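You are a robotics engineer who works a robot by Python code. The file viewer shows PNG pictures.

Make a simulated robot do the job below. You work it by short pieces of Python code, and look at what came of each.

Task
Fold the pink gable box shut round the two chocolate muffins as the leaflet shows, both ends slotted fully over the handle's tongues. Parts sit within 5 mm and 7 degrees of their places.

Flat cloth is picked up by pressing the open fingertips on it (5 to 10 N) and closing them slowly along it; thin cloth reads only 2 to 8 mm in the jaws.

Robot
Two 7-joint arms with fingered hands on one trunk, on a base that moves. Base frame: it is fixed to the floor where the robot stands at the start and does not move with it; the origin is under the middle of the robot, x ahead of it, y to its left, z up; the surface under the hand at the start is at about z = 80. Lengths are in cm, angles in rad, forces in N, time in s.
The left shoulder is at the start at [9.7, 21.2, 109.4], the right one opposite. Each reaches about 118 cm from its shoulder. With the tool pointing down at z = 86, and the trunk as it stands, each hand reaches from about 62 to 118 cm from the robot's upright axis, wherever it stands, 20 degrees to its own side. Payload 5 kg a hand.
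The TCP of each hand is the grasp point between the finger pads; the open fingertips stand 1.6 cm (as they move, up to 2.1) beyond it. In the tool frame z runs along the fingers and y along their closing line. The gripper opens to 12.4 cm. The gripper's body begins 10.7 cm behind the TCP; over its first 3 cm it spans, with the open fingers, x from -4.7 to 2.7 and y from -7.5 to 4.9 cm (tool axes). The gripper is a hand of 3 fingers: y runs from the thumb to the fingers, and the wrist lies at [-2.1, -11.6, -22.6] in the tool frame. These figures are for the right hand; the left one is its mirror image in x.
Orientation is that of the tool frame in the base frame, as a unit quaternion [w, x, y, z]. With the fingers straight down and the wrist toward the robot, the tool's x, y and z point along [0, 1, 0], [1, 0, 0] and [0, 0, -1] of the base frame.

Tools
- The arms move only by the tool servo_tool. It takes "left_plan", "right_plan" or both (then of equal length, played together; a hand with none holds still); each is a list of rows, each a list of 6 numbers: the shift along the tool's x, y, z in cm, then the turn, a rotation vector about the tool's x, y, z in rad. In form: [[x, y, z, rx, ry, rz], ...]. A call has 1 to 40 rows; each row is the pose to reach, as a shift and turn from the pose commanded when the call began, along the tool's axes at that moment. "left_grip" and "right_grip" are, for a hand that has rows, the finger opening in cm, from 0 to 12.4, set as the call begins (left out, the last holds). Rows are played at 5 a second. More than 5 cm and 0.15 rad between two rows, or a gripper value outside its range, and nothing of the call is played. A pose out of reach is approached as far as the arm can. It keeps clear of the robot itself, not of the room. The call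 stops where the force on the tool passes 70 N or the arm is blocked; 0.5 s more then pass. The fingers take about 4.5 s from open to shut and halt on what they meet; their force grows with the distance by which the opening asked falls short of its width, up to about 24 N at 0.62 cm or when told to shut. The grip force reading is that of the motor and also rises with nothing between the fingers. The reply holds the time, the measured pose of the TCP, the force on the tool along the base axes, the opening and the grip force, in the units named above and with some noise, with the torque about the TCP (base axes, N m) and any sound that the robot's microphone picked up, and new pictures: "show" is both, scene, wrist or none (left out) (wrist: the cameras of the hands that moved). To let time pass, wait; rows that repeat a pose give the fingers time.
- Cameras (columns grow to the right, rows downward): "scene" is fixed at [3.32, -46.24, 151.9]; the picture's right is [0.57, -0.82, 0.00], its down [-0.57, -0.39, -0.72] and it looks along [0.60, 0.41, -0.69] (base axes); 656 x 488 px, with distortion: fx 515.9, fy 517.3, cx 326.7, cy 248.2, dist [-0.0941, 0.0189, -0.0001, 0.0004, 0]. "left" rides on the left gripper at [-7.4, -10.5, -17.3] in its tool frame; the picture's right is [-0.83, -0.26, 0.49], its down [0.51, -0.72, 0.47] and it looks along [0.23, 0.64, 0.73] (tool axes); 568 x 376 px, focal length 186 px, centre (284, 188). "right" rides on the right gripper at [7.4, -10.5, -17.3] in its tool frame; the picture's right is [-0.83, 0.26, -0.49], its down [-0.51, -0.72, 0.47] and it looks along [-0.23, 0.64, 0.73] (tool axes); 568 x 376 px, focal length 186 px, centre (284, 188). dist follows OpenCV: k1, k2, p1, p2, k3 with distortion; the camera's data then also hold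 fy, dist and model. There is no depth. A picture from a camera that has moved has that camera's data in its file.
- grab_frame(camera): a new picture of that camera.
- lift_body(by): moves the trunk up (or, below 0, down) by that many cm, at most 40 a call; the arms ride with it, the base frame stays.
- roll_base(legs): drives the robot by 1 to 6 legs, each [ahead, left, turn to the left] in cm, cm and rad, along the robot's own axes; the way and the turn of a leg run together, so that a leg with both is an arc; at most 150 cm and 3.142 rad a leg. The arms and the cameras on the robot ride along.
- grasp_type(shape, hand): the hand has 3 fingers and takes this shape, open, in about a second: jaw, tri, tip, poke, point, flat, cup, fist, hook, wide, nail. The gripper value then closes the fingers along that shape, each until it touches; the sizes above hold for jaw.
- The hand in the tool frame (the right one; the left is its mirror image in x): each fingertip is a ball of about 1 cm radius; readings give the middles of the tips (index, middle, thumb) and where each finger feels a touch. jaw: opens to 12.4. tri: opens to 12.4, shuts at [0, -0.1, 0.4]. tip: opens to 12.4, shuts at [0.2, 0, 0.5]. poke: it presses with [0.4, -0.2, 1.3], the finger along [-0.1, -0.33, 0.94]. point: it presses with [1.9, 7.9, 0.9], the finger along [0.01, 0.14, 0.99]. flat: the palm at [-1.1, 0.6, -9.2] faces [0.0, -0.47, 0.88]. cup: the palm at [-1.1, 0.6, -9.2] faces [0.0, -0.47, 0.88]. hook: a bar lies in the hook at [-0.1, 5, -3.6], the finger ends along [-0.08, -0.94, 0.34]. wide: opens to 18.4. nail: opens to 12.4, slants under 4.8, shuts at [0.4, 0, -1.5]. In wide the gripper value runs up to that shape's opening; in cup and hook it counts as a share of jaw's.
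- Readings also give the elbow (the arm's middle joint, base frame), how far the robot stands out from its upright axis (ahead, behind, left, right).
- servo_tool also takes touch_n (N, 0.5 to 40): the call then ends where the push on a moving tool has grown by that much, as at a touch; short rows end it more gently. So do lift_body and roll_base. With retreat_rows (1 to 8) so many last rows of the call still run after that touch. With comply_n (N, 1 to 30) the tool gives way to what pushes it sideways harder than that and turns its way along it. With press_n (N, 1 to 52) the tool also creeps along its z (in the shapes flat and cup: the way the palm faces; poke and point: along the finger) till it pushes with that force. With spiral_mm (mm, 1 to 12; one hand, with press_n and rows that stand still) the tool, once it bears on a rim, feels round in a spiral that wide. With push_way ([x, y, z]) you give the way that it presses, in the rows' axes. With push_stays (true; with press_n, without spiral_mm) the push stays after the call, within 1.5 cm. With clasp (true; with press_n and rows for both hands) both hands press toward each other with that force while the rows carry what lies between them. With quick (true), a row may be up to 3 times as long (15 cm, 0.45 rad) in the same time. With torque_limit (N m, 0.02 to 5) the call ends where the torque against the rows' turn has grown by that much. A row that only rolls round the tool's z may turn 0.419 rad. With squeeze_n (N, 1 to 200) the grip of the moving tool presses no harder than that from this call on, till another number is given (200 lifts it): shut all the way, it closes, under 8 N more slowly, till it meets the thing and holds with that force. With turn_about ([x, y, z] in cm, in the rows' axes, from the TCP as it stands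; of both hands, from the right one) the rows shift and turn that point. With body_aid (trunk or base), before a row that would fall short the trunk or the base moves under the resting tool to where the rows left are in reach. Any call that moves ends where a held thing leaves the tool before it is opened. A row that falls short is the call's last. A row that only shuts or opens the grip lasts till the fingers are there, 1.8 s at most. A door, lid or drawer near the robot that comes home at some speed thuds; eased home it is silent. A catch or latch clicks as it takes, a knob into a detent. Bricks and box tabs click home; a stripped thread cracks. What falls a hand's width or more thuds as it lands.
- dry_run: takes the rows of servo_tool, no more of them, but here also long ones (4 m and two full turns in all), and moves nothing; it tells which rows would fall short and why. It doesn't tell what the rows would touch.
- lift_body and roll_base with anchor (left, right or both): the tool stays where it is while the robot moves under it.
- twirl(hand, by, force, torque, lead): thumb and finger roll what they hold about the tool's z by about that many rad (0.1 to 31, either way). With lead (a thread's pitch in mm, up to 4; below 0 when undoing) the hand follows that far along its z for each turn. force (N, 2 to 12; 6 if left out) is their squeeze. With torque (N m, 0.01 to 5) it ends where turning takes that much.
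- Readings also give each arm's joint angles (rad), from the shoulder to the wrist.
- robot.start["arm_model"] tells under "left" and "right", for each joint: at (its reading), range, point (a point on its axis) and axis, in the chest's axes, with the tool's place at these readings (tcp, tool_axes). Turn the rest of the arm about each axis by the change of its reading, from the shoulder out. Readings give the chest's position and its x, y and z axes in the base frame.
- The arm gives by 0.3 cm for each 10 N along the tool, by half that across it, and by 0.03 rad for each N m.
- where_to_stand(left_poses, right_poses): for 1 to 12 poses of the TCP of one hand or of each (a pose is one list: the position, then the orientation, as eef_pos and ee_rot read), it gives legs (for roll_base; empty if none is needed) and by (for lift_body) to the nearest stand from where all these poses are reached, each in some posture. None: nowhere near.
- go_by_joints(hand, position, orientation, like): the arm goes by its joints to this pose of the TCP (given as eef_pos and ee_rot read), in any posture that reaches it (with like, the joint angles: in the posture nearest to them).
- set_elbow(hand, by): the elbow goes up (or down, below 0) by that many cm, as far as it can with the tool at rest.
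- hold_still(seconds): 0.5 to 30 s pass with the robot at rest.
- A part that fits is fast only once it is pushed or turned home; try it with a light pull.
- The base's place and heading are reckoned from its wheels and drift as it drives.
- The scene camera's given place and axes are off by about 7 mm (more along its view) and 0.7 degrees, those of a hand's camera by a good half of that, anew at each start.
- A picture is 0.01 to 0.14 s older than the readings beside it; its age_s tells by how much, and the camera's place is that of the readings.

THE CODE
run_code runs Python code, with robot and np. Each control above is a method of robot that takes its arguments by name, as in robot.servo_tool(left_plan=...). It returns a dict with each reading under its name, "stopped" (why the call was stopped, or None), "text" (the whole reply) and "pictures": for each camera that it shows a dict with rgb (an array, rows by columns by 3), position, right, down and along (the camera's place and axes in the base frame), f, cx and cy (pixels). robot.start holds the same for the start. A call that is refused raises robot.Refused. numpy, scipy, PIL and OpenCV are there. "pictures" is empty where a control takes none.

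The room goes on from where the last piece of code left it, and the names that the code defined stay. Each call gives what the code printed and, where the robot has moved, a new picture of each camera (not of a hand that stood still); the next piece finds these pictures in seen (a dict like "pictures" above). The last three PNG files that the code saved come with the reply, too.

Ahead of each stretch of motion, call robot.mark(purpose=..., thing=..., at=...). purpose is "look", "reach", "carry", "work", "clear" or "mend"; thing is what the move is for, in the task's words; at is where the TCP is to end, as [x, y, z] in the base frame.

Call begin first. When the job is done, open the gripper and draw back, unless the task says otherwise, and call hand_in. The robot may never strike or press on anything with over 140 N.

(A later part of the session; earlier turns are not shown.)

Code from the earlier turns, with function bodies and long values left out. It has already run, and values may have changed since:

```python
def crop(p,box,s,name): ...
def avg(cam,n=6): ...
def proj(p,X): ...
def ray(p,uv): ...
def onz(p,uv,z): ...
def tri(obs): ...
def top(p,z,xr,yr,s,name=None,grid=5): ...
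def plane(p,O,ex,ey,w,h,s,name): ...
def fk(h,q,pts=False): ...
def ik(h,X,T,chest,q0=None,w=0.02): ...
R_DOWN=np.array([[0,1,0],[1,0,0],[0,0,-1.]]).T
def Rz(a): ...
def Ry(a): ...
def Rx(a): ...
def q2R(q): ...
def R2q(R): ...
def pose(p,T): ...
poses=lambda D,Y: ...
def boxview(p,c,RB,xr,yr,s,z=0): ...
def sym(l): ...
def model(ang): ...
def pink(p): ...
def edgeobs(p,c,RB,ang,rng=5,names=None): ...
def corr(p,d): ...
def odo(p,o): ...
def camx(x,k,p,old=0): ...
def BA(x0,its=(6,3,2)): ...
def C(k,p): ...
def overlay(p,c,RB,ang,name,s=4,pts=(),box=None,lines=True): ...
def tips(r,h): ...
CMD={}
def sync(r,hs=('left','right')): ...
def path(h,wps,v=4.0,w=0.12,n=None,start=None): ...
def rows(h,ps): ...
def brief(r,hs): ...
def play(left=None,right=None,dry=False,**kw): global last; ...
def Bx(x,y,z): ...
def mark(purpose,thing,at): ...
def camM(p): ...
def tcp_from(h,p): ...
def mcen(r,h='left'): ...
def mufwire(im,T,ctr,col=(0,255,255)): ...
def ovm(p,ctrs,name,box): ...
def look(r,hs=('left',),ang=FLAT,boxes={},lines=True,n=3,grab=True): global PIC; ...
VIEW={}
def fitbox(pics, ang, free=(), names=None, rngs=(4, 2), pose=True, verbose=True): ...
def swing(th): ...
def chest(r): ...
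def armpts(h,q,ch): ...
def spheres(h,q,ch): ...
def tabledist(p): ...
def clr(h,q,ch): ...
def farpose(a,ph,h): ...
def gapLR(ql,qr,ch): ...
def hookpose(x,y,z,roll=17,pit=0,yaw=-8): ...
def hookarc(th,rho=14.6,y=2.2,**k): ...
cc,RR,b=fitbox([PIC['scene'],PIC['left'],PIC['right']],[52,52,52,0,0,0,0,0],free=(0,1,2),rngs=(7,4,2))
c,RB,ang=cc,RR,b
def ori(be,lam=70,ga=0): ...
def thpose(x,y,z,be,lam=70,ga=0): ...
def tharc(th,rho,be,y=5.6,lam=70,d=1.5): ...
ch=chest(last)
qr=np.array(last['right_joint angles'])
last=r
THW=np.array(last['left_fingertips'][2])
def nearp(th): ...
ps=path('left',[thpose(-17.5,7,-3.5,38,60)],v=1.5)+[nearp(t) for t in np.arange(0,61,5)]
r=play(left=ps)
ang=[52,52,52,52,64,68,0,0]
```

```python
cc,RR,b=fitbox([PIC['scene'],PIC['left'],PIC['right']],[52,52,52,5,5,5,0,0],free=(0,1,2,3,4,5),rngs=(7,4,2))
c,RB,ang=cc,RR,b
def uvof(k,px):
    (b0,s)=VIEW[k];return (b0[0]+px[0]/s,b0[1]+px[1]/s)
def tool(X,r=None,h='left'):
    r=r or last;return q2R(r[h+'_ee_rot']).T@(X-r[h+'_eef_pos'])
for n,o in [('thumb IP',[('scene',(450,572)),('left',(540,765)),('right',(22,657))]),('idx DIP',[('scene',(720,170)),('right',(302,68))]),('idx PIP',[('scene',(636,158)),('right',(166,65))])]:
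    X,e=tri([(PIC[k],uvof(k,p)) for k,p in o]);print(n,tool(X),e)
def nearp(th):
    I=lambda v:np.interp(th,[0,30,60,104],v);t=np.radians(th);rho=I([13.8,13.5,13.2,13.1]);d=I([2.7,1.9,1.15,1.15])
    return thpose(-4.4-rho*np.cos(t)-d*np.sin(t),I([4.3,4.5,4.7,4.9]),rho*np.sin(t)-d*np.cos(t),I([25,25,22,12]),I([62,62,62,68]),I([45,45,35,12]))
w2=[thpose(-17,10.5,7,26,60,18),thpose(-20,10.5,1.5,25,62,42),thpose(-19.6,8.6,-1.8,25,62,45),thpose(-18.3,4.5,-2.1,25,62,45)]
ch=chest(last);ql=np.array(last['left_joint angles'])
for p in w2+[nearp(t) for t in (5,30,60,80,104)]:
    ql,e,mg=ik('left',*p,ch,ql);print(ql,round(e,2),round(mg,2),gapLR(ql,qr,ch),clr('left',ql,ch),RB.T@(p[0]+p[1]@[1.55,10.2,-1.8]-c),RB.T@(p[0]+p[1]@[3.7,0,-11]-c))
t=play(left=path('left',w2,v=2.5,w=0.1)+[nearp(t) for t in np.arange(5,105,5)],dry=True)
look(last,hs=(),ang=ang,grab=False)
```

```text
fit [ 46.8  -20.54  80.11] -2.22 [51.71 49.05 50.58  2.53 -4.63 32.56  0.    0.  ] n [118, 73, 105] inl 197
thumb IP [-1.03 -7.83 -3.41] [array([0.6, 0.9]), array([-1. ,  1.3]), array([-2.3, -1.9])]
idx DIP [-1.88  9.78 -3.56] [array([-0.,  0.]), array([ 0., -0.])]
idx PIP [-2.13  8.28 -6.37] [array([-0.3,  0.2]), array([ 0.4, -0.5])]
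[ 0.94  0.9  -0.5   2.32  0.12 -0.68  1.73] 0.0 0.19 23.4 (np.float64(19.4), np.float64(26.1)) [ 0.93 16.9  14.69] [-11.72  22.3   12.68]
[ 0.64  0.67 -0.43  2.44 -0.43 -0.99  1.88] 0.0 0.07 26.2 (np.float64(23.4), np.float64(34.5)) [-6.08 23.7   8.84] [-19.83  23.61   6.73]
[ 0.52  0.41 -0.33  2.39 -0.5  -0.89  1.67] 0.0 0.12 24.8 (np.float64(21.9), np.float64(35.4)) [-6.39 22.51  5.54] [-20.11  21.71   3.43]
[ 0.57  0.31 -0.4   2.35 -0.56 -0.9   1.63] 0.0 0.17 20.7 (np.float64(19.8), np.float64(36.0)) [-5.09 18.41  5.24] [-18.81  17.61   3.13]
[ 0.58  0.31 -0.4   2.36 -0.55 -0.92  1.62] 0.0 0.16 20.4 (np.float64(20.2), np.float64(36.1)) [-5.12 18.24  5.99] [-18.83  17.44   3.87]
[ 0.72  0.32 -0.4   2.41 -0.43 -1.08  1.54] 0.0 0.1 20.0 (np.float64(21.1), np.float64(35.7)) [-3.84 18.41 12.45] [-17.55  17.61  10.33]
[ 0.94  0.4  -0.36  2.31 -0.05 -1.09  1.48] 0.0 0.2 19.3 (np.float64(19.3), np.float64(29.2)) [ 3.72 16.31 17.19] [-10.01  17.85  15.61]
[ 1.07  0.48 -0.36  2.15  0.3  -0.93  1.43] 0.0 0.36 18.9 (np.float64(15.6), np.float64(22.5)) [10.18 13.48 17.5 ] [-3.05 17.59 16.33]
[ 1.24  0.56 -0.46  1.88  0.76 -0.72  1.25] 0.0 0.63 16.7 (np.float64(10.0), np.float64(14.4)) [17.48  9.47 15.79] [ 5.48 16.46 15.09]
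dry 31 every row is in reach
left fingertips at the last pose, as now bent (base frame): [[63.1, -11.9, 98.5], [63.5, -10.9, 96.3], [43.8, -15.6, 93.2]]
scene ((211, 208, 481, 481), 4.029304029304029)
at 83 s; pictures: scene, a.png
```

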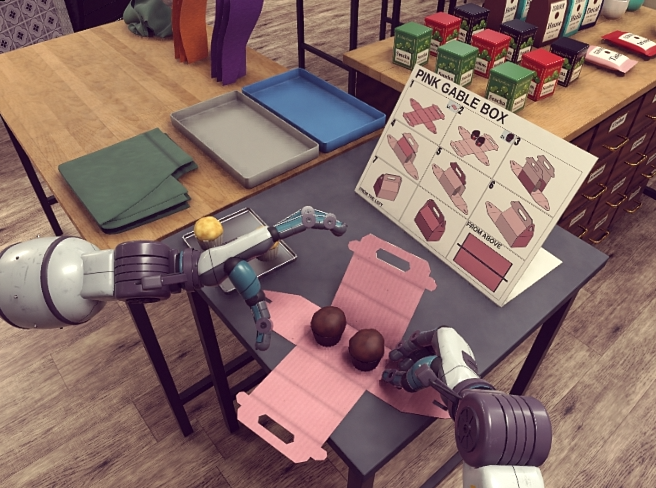

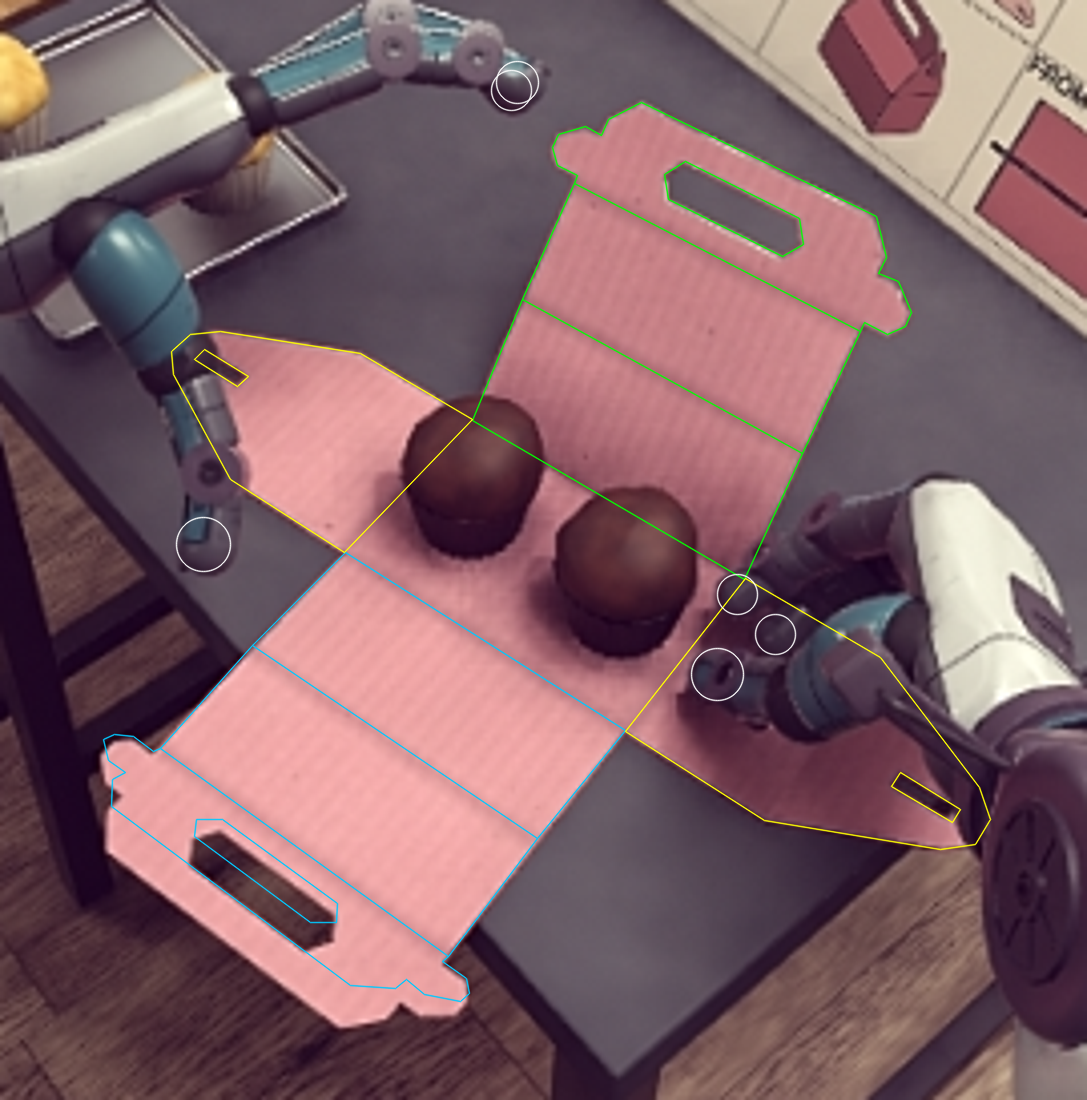

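```python
ang=[51,51,51,0,0,0,0,0]
c,RB,_=fitbox([PIC['scene'],PIC['left'],PIC['right']],ang)
THW=np.array([0,-6.0,0.3])
w2=[thpose(-14.5,9.5,8.5,26,60,18),thpose(-19.3,10.8,2,25,62,36),thpose(-19.6,9.5,-1.8,25,62,38)]
mark('mend','near wall of the pink gable box',w2[-1][0])
ps=path('left',w2,n=15)
t=play(left=ps,dry=True)
assert 'every row' in t
r=play(left=ps,left_grip=10)
look(r,hs=('left','right'),ang=ang,boxes={'scene':(100,250,400,488),'left':(130,60,500,376),'right':(0,100,300,376)})
print([RB.T@(t-c) for t in tips(r,'left')],clr('left',np.array(r['left_joint angles']),chest(r)))
```

```text
fit [ 46.79 -20.55  80.11] -2.24 [51. 51. 51.  0.  0.  0.  0.  0.] n [140, 74, 104] inl 193
dry 15 every row is in reach
left fingertips at the last pose, as now bent (base frame): [[37.9, -1.0, 86.7], [38.1, 0.6, 84.8], [22.9, -11.2, 77.5]]
t 86.3 stopped None ['right_touch: [-, [-2.2, 1.29, 1.52], -]', "left joints allow a turn about the tool's z of: [5.061, -0.698]"]
  left pos [31.77, -6.99, 80.86] box [-15.54  12.96   0.75] F [0.7, -0.3, 0.6] M [0.01, 0.02, -0.01] gap 10.16 gf 0.1 tips [[-0.82, 6.05, 0.52], [1.52, 6.02, 0.5], [-0.04, -6.15, 0.33]] q [0.482, 0.595, -0.408, 2.445, -0.51, -0.846, 1.84]
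scene ((100, 250, 400, 488), 4.0)
left ((130, 60, 500, 376), 3.2432432432432434)
right ((0, 100, 300, 376), 3.9855072463768115)
[array([-10.87,  15.56,   3.75]), array([-10.9 ,  16.96,   1.88]), array([-19.69,   9.3 ,  -1.97])] (np.float64(25.5), np.float64(37.8))
at 86 s; pictures: scene, left, a.png, b.png, c.png
```

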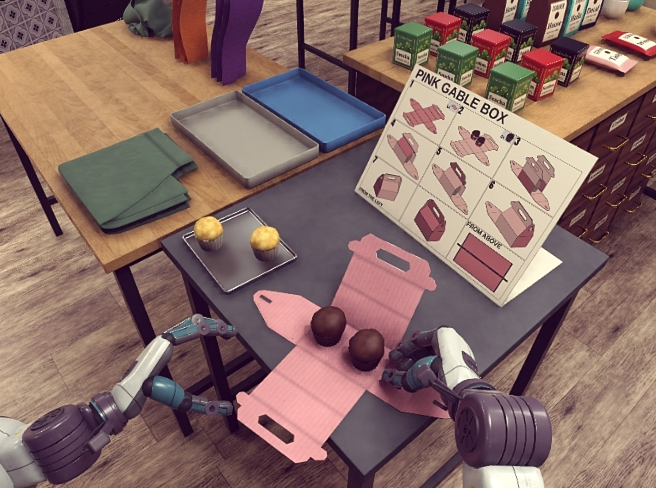

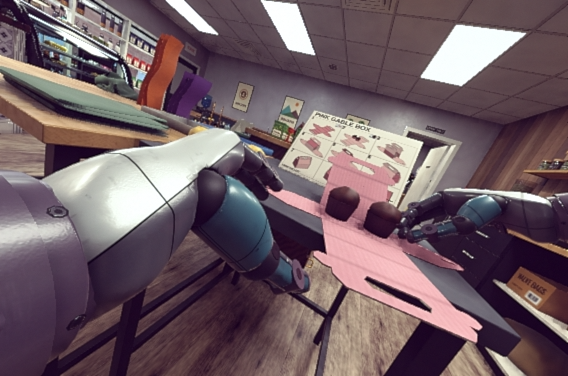

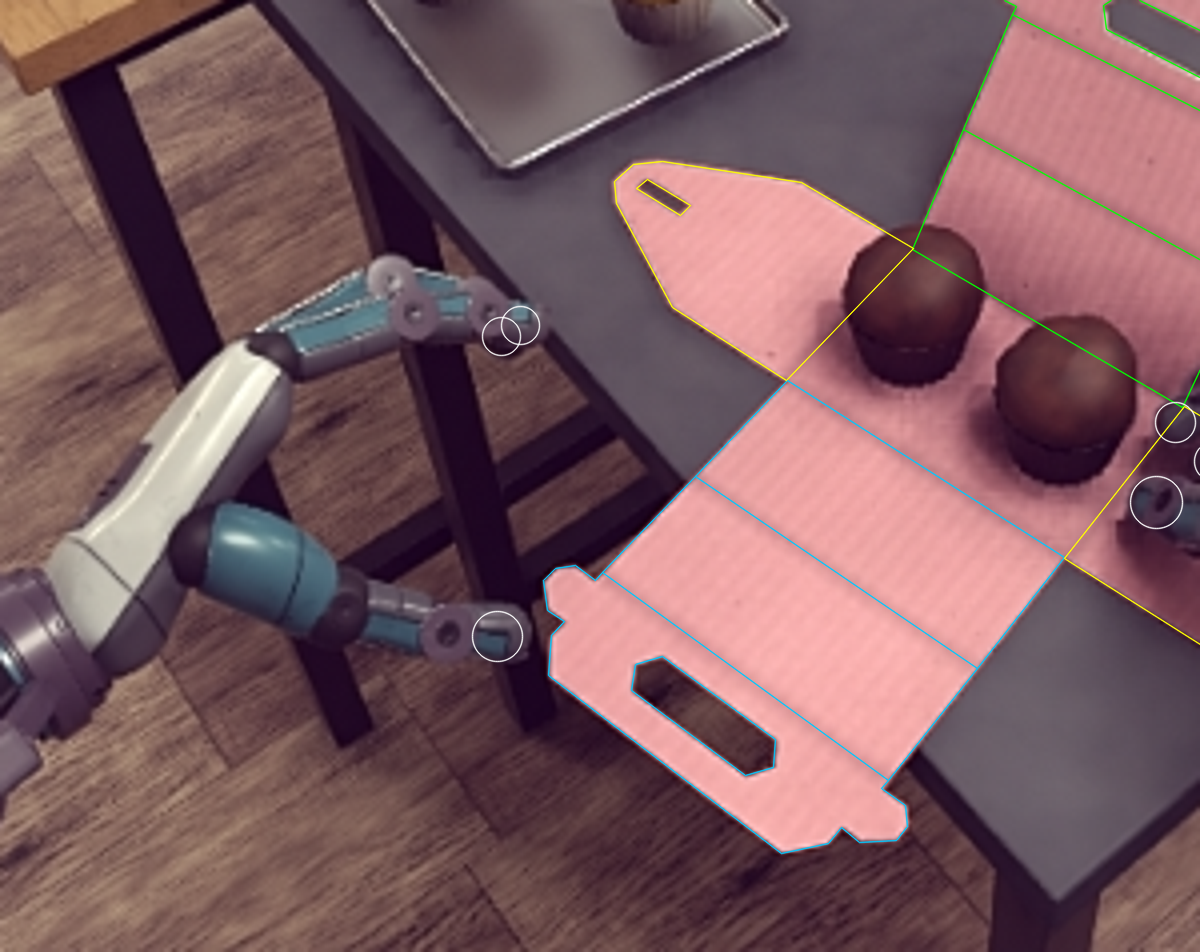

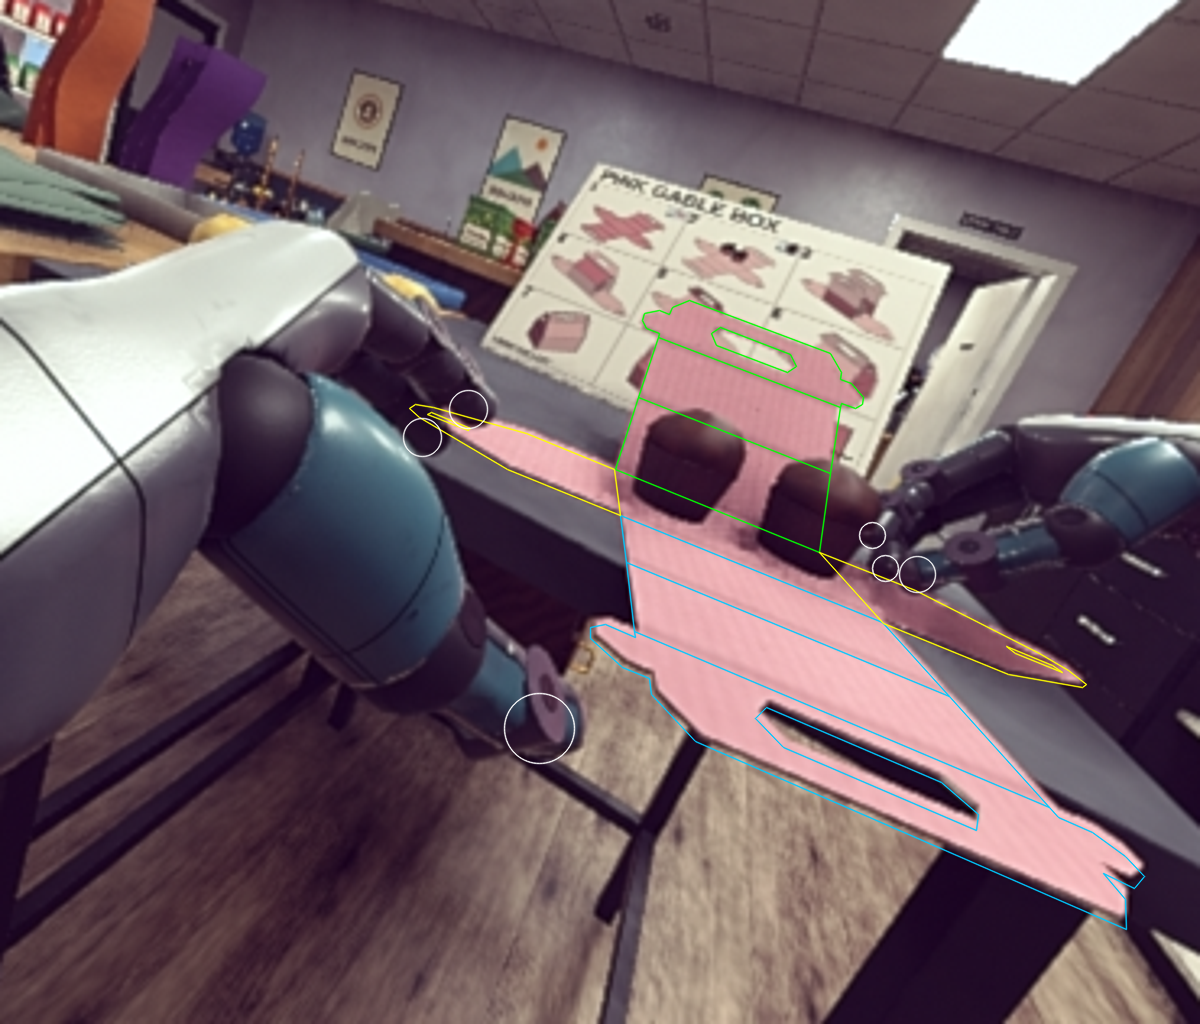

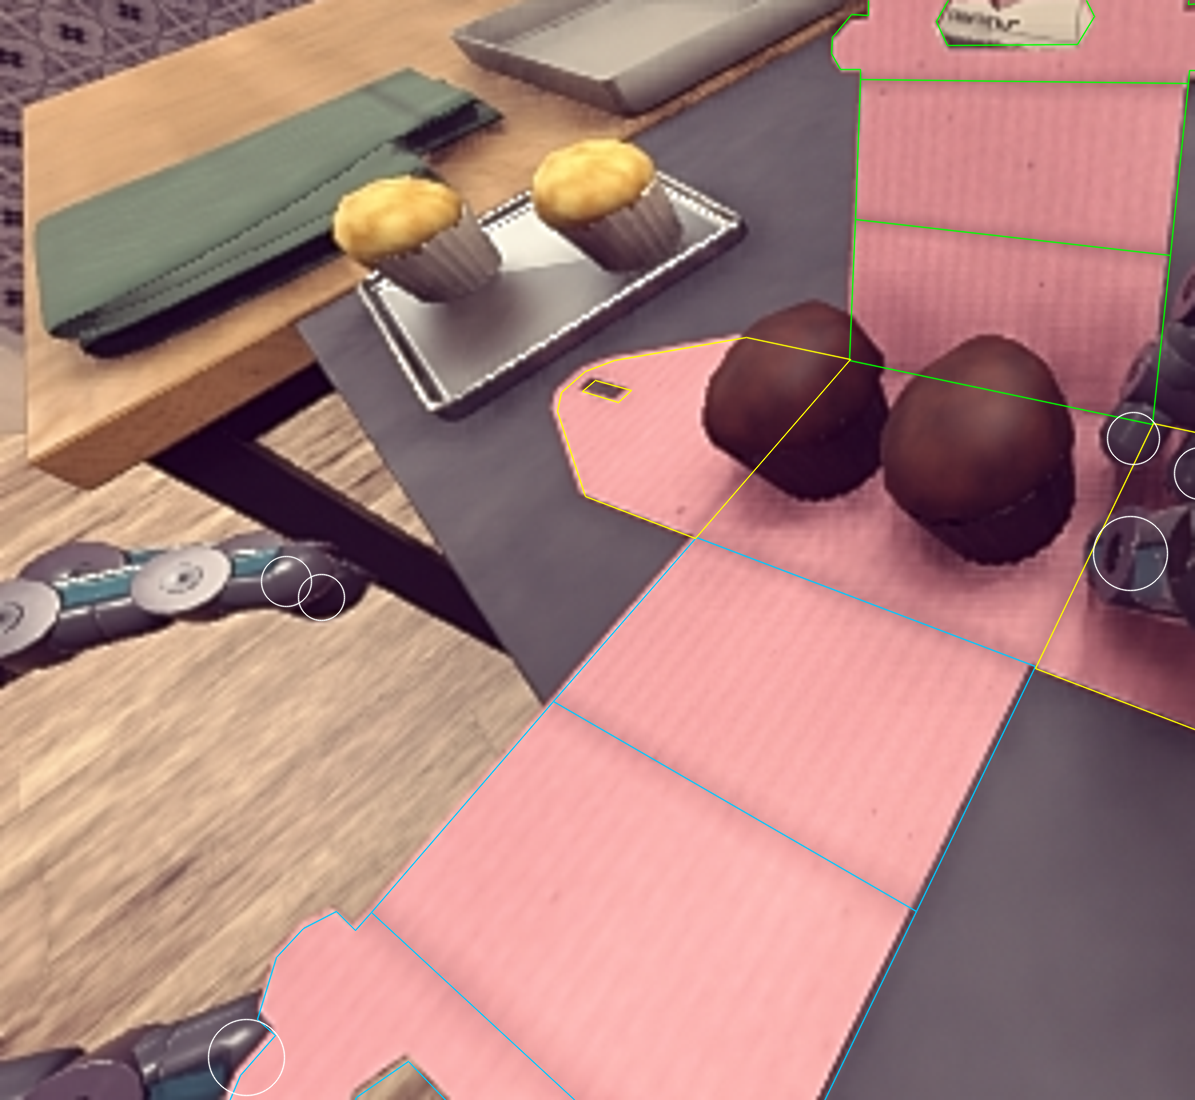

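```python
THW=np.array(last['left_fingertips'][2])
X,e=tri([(PIC['scene'],uvof('scene',(448,632))),(PIC['left'],uvof('left',(546,695)))]);print('IP',tool(X),e)
def nearp(th):
    I=lambda v:np.interp(th,[0,30,60,104],v);t=np.radians(th);rho=I([13.6,13.4,13.2,13.1]);d=I([2.1,1.5,1.15,1.15])
    return thpose(-4.4-rho*np.cos(t)-d*np.sin(t),I([4.5,4.6,4.8,5.0]),rho*np.sin(t)-d*np.cos(t),I([36,32,24,12]),I([65,65,62,62]),I([28,25,18,5]))
mark('work','near wall of the pink gable box',nearp(104)[0])
ps=path('left',[thpose(-18.8,7.2,-2.5,33,64,33),thpose(-18,4.6,-2.6,36,65,28)],v=1.5,w=0.1)+[nearp(t) for t in np.arange(4,81,5.4)]
t=play(left=ps,dry=True)
assert 'every row' in t
r=play(left=ps)
ang=[51,51,51,72,84,88,0,0]
look(r,hs=('left','right'),ang=ang,boxes={'scene':(150,180,450,450),'left':(130,60,500,376),'right':(0,0,370,376)})
print([RB.T@(t-c) for t in tips(r,'left')],clr('left',np.array(r['left_joint angles']),chest(r)))
```

```text
IP [-1.49 -6.13 -2.08] [array([-0. , -0.1]), array([0.1, 0.2])]
dry 20 every row is in reach
left fingertips at the last pose, as now bent (base frame): [[50.4, -13.9, 97.3], [50.8, -12.7, 95.3], [39.2, -15.4, 92.8]]
t 90.8 stopped None ['left_touch: [-, -, [0.03, -5.09, 0.62]]', 'right_touch: [-, [-2.09, 1.32, 1.55], -]', "left joints allow a turn about the tool's z of: [6.283, -1.92]"]
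  left pos [44.75, -13.95, 94.89] box [-2.3   6.51 14.78] F [-0.6, -0.6, -0.5] M [-0.02, -0.02, 0.06] gap 9.95 gf 0.1 tips [[-0.82, 6.05, 0.52], [1.52, 6.02, 0.5], [-0.06, -6.03, 0.44]] q [1.251, 0.85, -0.668, 2.187, 0.428, -0.693, 1.674]
scene ((150, 180, 450, 450), 4.0)
left ((130, 60, 500, 376), 3.2432432432432434)
right ((0, 0, 370, 376), 2.925531914893617)
[array([ 3.32,  6.86, 17.19]), array([ 3.71,  8.07, 15.23]), array([-7.75,  4.92, 12.69])] (np.float64(17.7), np.float64(22.9))
at 91 s; pictures: scene, left, a.png, b.png, c.png
```

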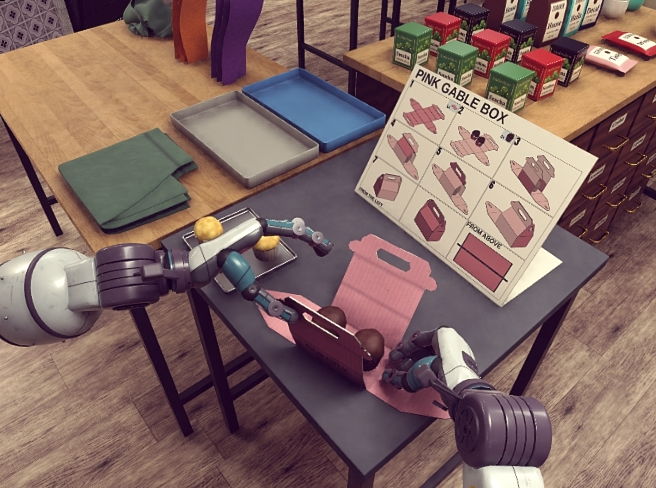

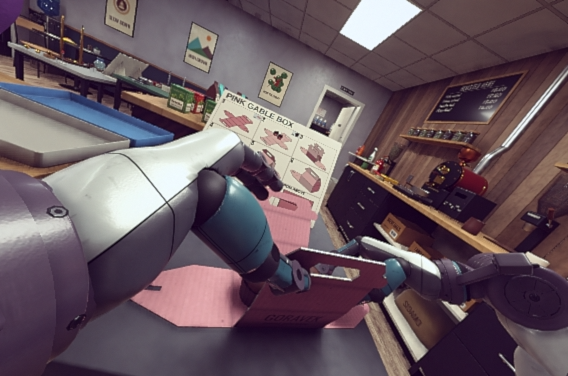

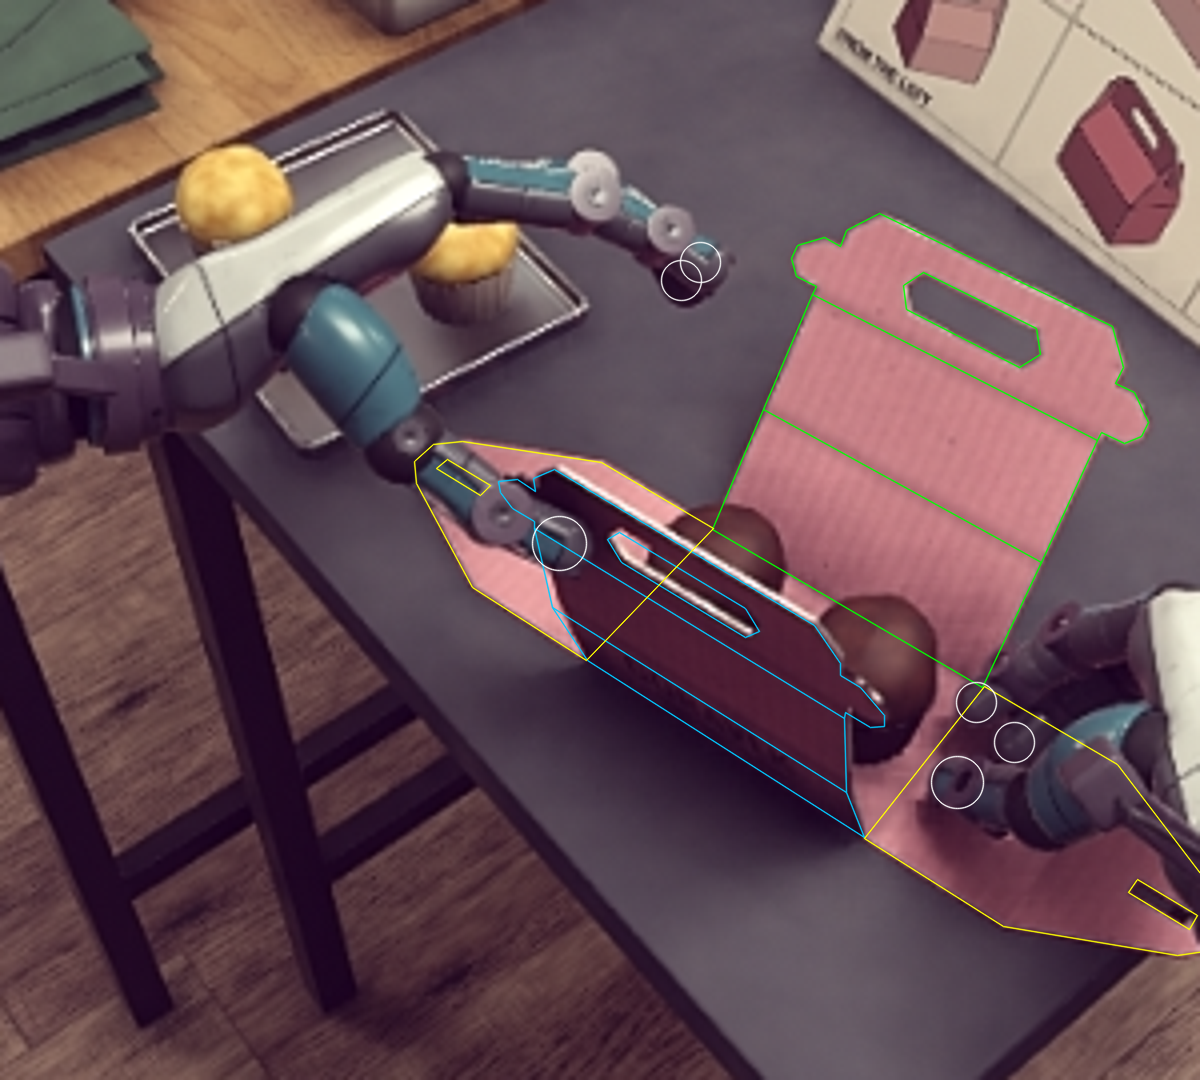

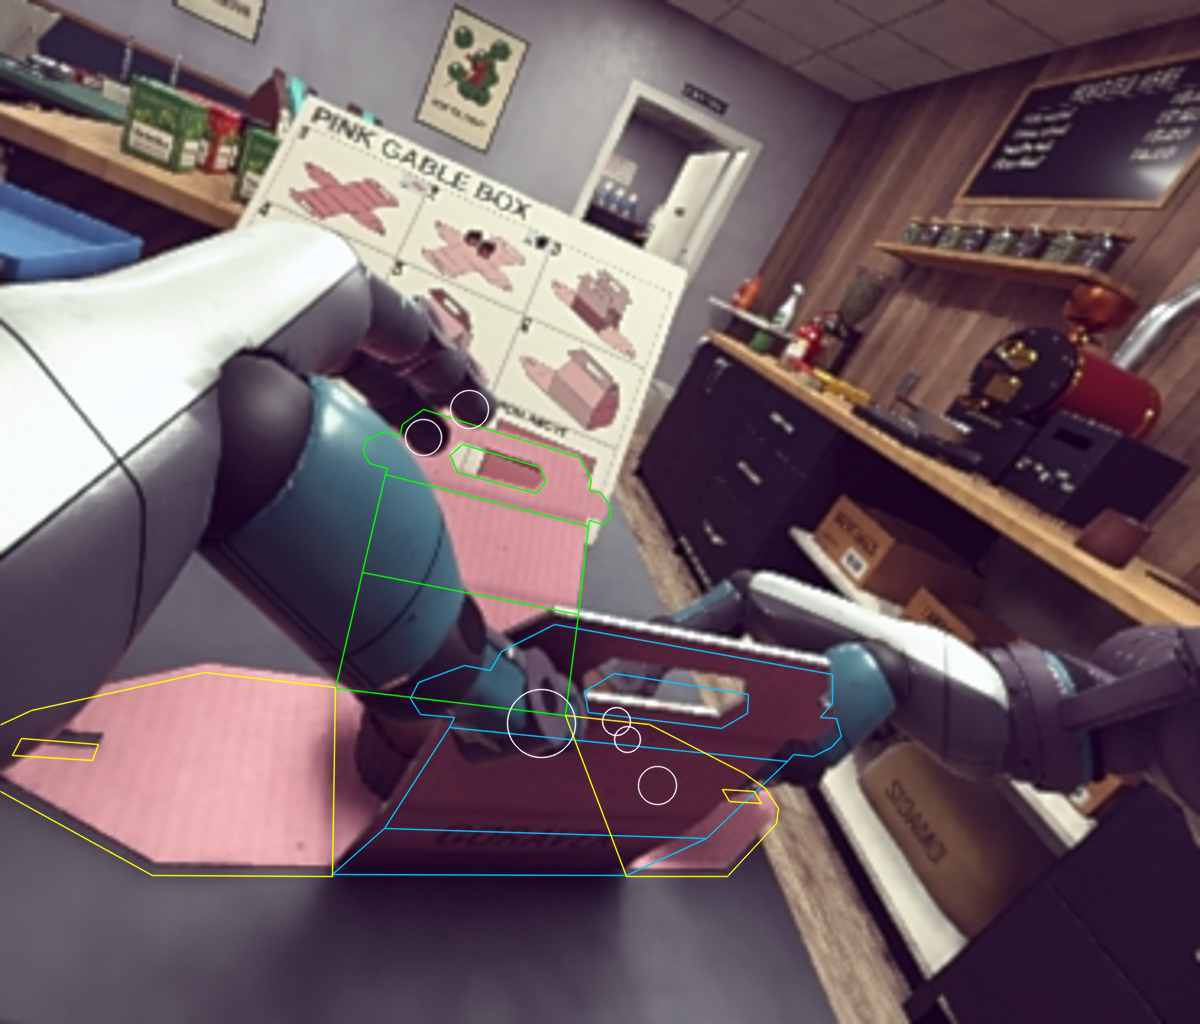

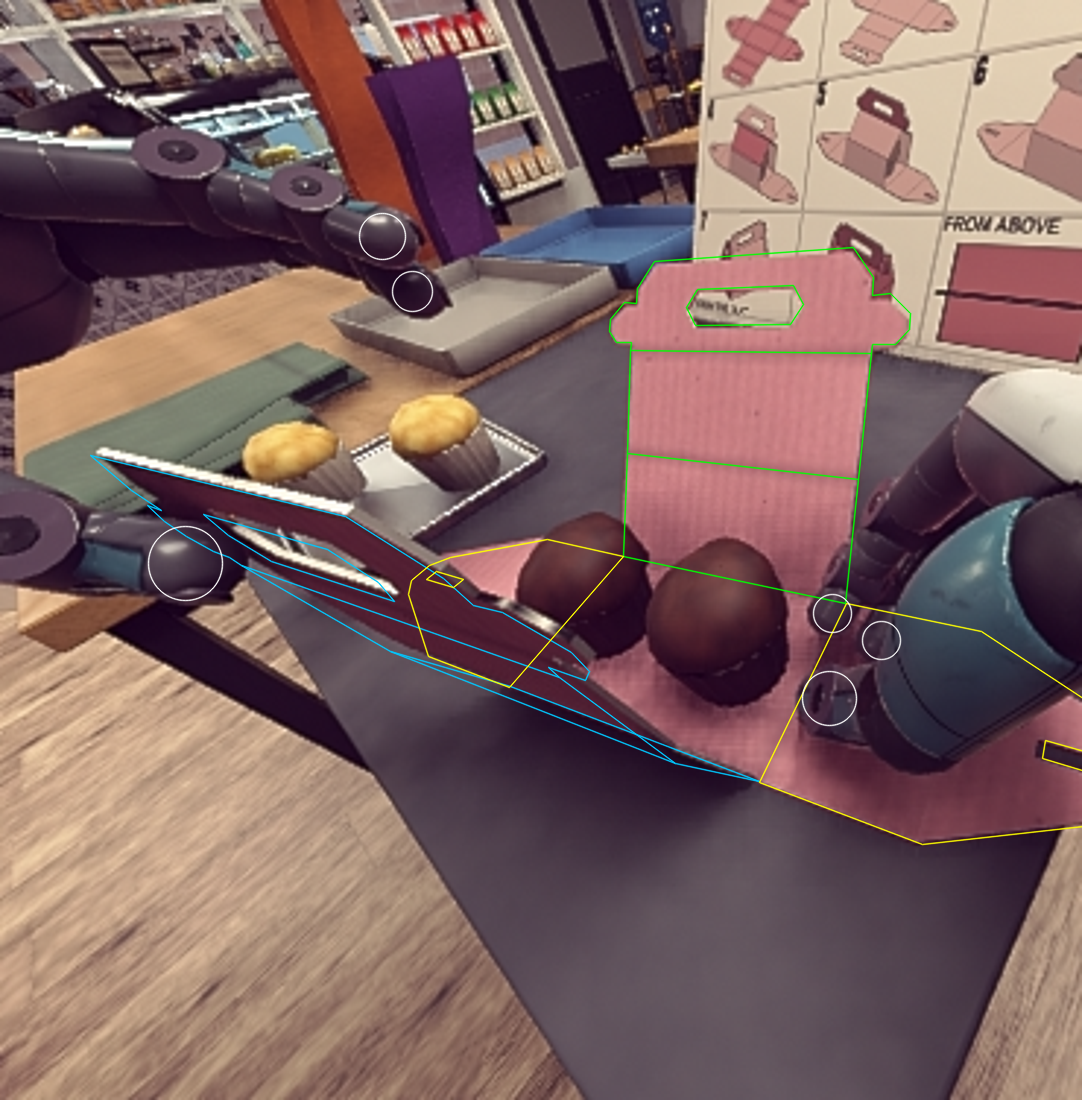

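```python
T0=np.array(last['left_fingertips'][2]);ps=[]
for k in np.linspace(0,1,10)[1:]:
    THW=T0+(np.array([0,-8.7,-0.6])-T0)*np.array([k,k,k*k])
    ps.append(nearp(79.6+k*17))
r=play(left=ps,left_grip=15.5)
ang=[51,51,51,90,103,107,0,0]
look(r,hs=('left','right'),ang=ang,boxes={'scene':(200,180,450,420),'left':(130,60,500,376),'right':(0,0,370,300)})
print([RB.T@(t-c) for t in tips(r,'left')],clr('left',np.array(r['left_joint angles']),chest(r)))
```

```text
t 93.1 stopped None ['left_touch: [-, -, [0.99, -7.13, -2.85]]', 'right_touch: [-, [-2.13, 1.37, 1.5], -]', "left joints allow a turn about the tool's z of: [6.283, -2.269]"]
  left pos [51.55, -15.26, 95.14] box [ 4.55  5.47 15.03] F [0.1, 0.7, 1.1] M [0.07, 0.04, 0.02] gap 16.94 gf 0.1 tips [[-0.76, 8.7, -0.54], [1.66, 8.65, -0.51], [0.35, -10.27, -1.94]] q [1.468, 0.836, -0.824, 1.96, 0.738, -0.579, 1.515]
scene ((200, 180, 450, 420), 4.583333333333333)
left ((130, 60, 500, 376), 3.2432432432432434)
right ((0, 0, 370, 300), 3.2432432432432434)
[array([12.69,  6.63, 18.02]), array([13.02,  7.78, 15.91]), array([-5.72,  6.06, 13.14])] (np.float64(15.3), np.float64(17.2))
at 96 s; pictures: scene, left, a.png, b.png, c.png
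```

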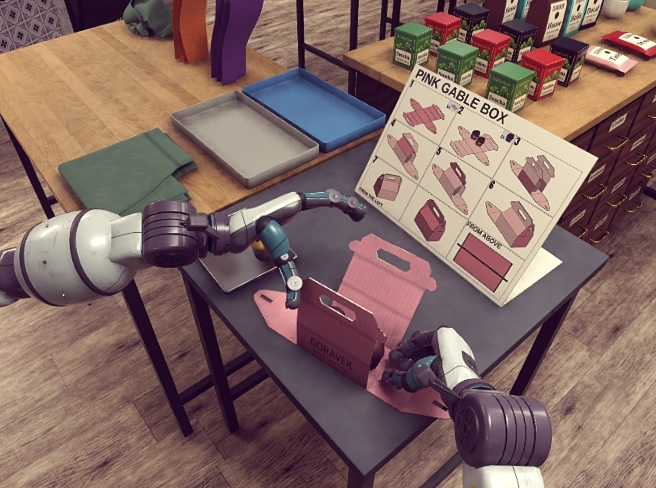

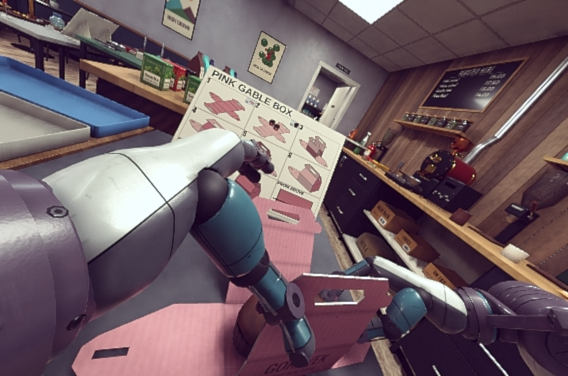

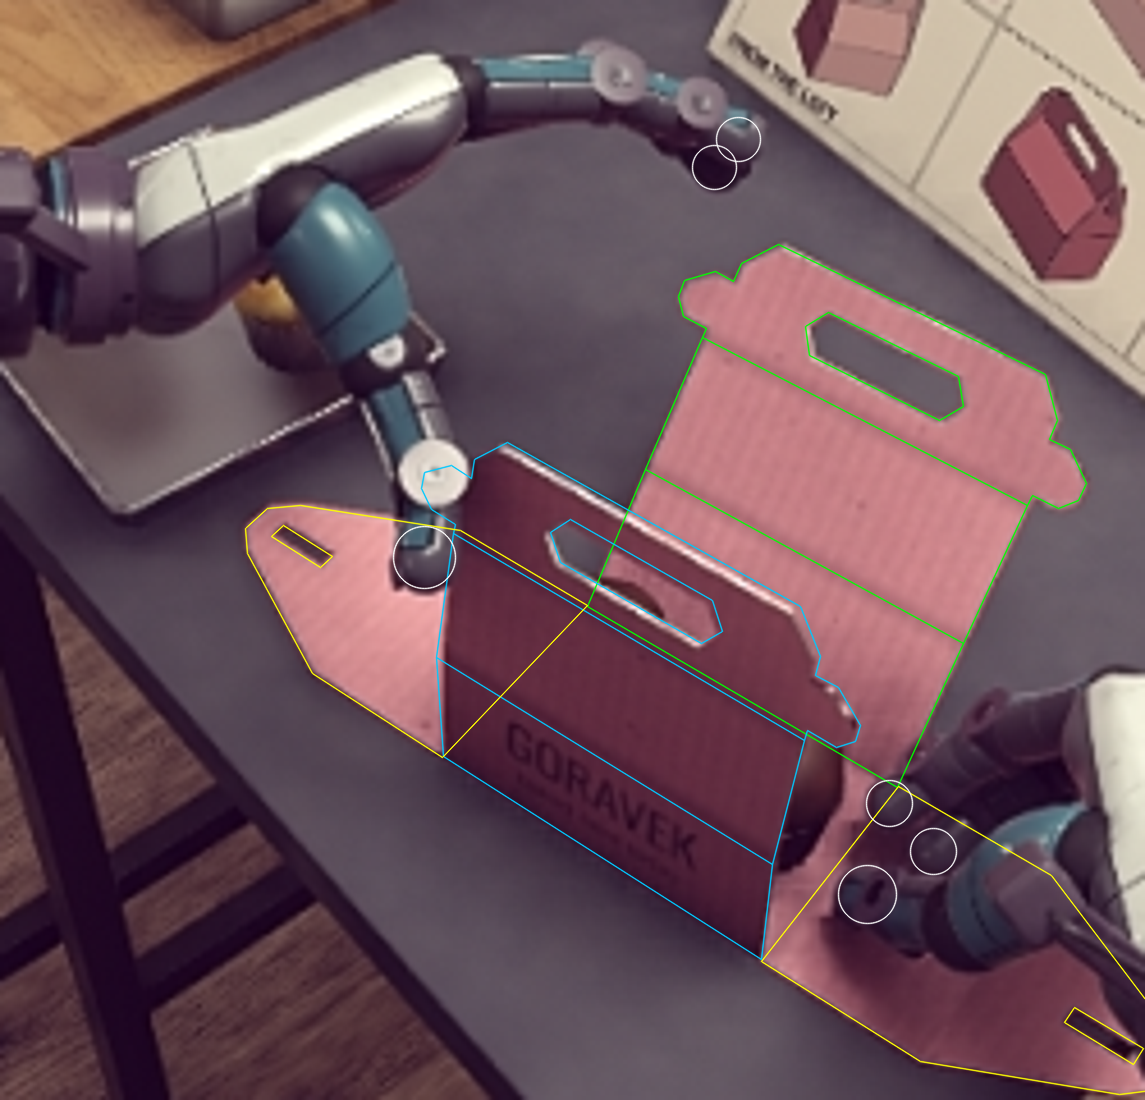

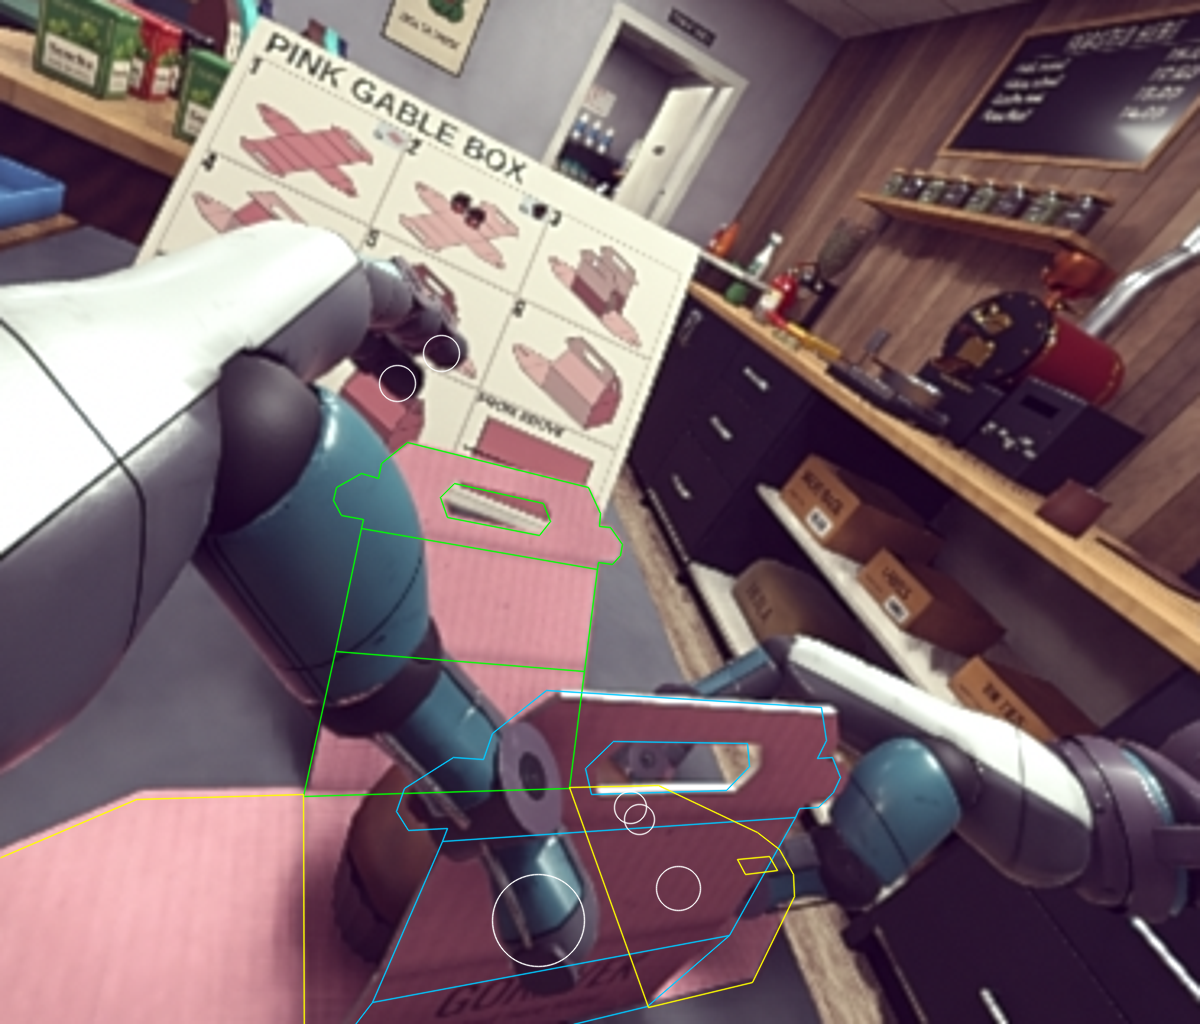

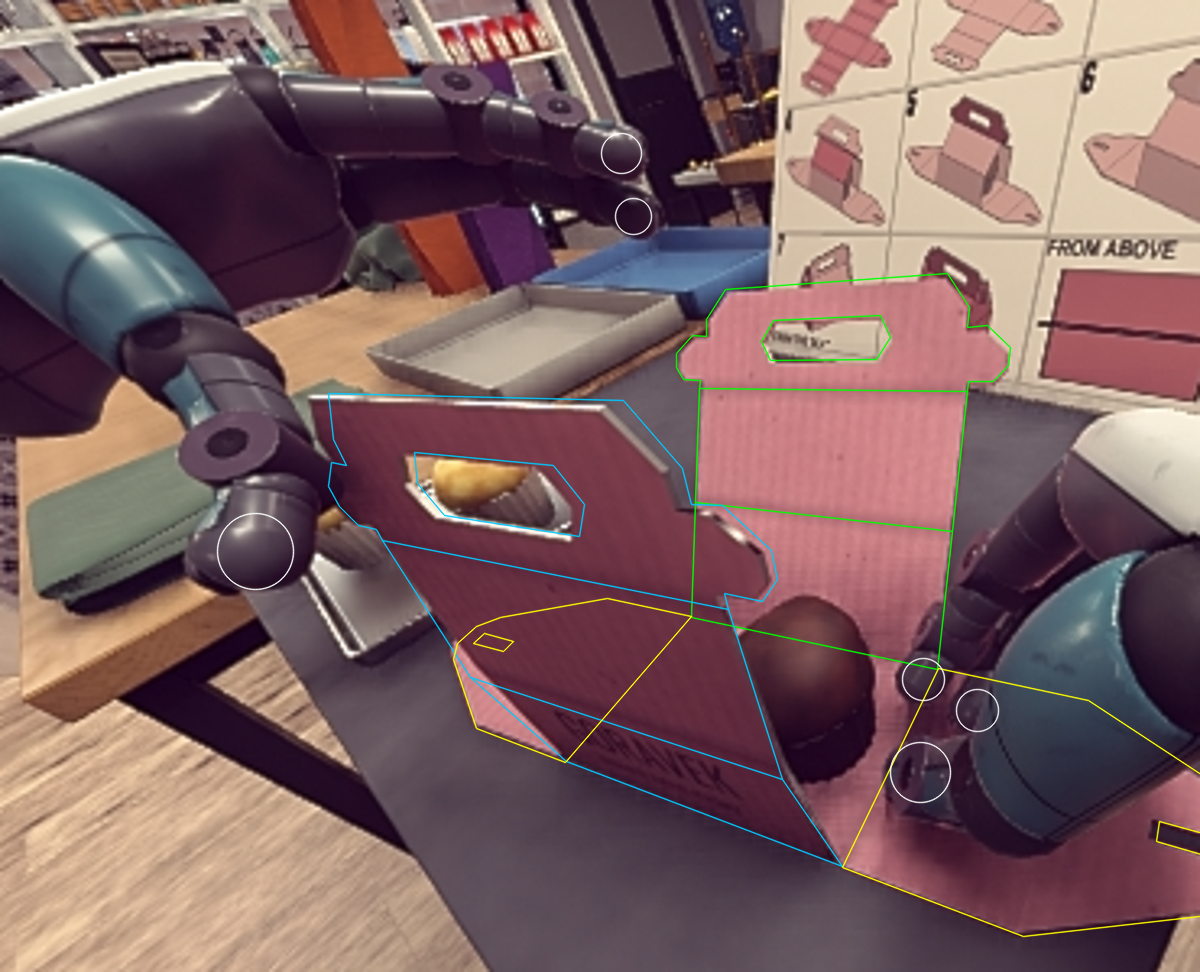

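```python
sync(last,['left'])
CP=np.array([0.7,-7.1,-2.9]);print(RB.T@(CMD['left'][0]+CMD['left'][1]@CP-c))
def cppose(x,y,z,be,lam,ga):
    T=ori(be,lam,ga);return Bx(x,y,z)-T@CP,T
w=[cppose(-1.3,6.5,13.5,13,62,7),cppose(0.1,6.2,13.1,9,62,6),cppose(0.1,6.2,13.0,-11,62,6)]
ps=path('left',w,v=0.8,w=0.06)
for p,T in ps:print([RB.T@(p+T@t-c) for t in last['left_fingertips'][:2]])
mark('work','both walls of the pink gable box',w[-1][0])
r=play(left=ps)
ang=[51,51,51,103,114,118,0,0]
look(r,hs=('left','right'),ang=ang,boxes={'scene':(220,180,470,420),'left':(130,60,500,376),'right':(50,0,370,280)})
print([RB.T@(t-c) for t in tips(r,'left')],clr('left',np.array(r['left_joint angles']),chest(r)))
```

```text
[-2.83  7.45 14.03]
[array([13.3 ,  6.17, 17.75]), array([13.62,  7.32, 15.64])]
[array([13.93,  5.79, 17.43]), array([14.23,  6.94, 15.32])]
[array([14.63,  5.49, 16.97]), array([14.9 ,  6.64, 14.86])]
[array([15.5 ,  5.2 , 16.32]), array([15.72,  6.35, 14.19])]
[array([15.9 ,  5.08, 15.61]), array([16.05,  6.21, 13.47])]
[array([16.01,  5.08, 14.72]), array([16.04,  6.2 , 12.57])]
[array([16.08,  5.08, 13.82]), array([15.99,  6.19, 11.67])]
[array([16.11,  5.09, 12.92]), array([15.9 ,  6.18, 10.77])]
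[array([16.09,  5.08, 12.01]), array([15.75,  6.16,  9.87])]
[array([16.  ,  5.08, 11.09]), array([15.55,  6.15,  8.96])]
[array([15.85,  5.07, 10.16]), array([15.28,  6.13,  8.06])]
t 99.1 stopped None ['left_touch: [-, -, [0.18, -6.34, -3.65]]', 'right_touch: [-, [-2.12, 1.3, 1.63], -]', "left joints allow a turn about the tool's z of: [0.524, -2.269]"]
  left pos [54.19, -16.7, 91.01] box [ 7.24  4.13 10.9 ] F [-0.1, 0.2, 0.4] M [0.0, 0.01, -0.05] gap 16.94 gf 0.1 tips [[-0.76, 8.7, -0.54], [1.66, 8.65, -0.51], [0.29, -10.36, -1.89]] q [1.609, 0.777, -0.927, 1.775, 1.166, -0.778, 1.464]
scene ((220, 180, 470, 420), 4.583333333333333)
left ((130, 60, 500, 376), 3.2432432432432434)
right ((50, 0, 370, 280), 3.75)
[array([15.9 ,  5.16, 10.15]), array([15.33,  6.22,  8.06]), array([-2.94,  4.87, 13.5 ])] (np.float64(13.2), np.float64(13.3))
at 102 s; pictures: scene, left, a.png, b.png, c.png
```

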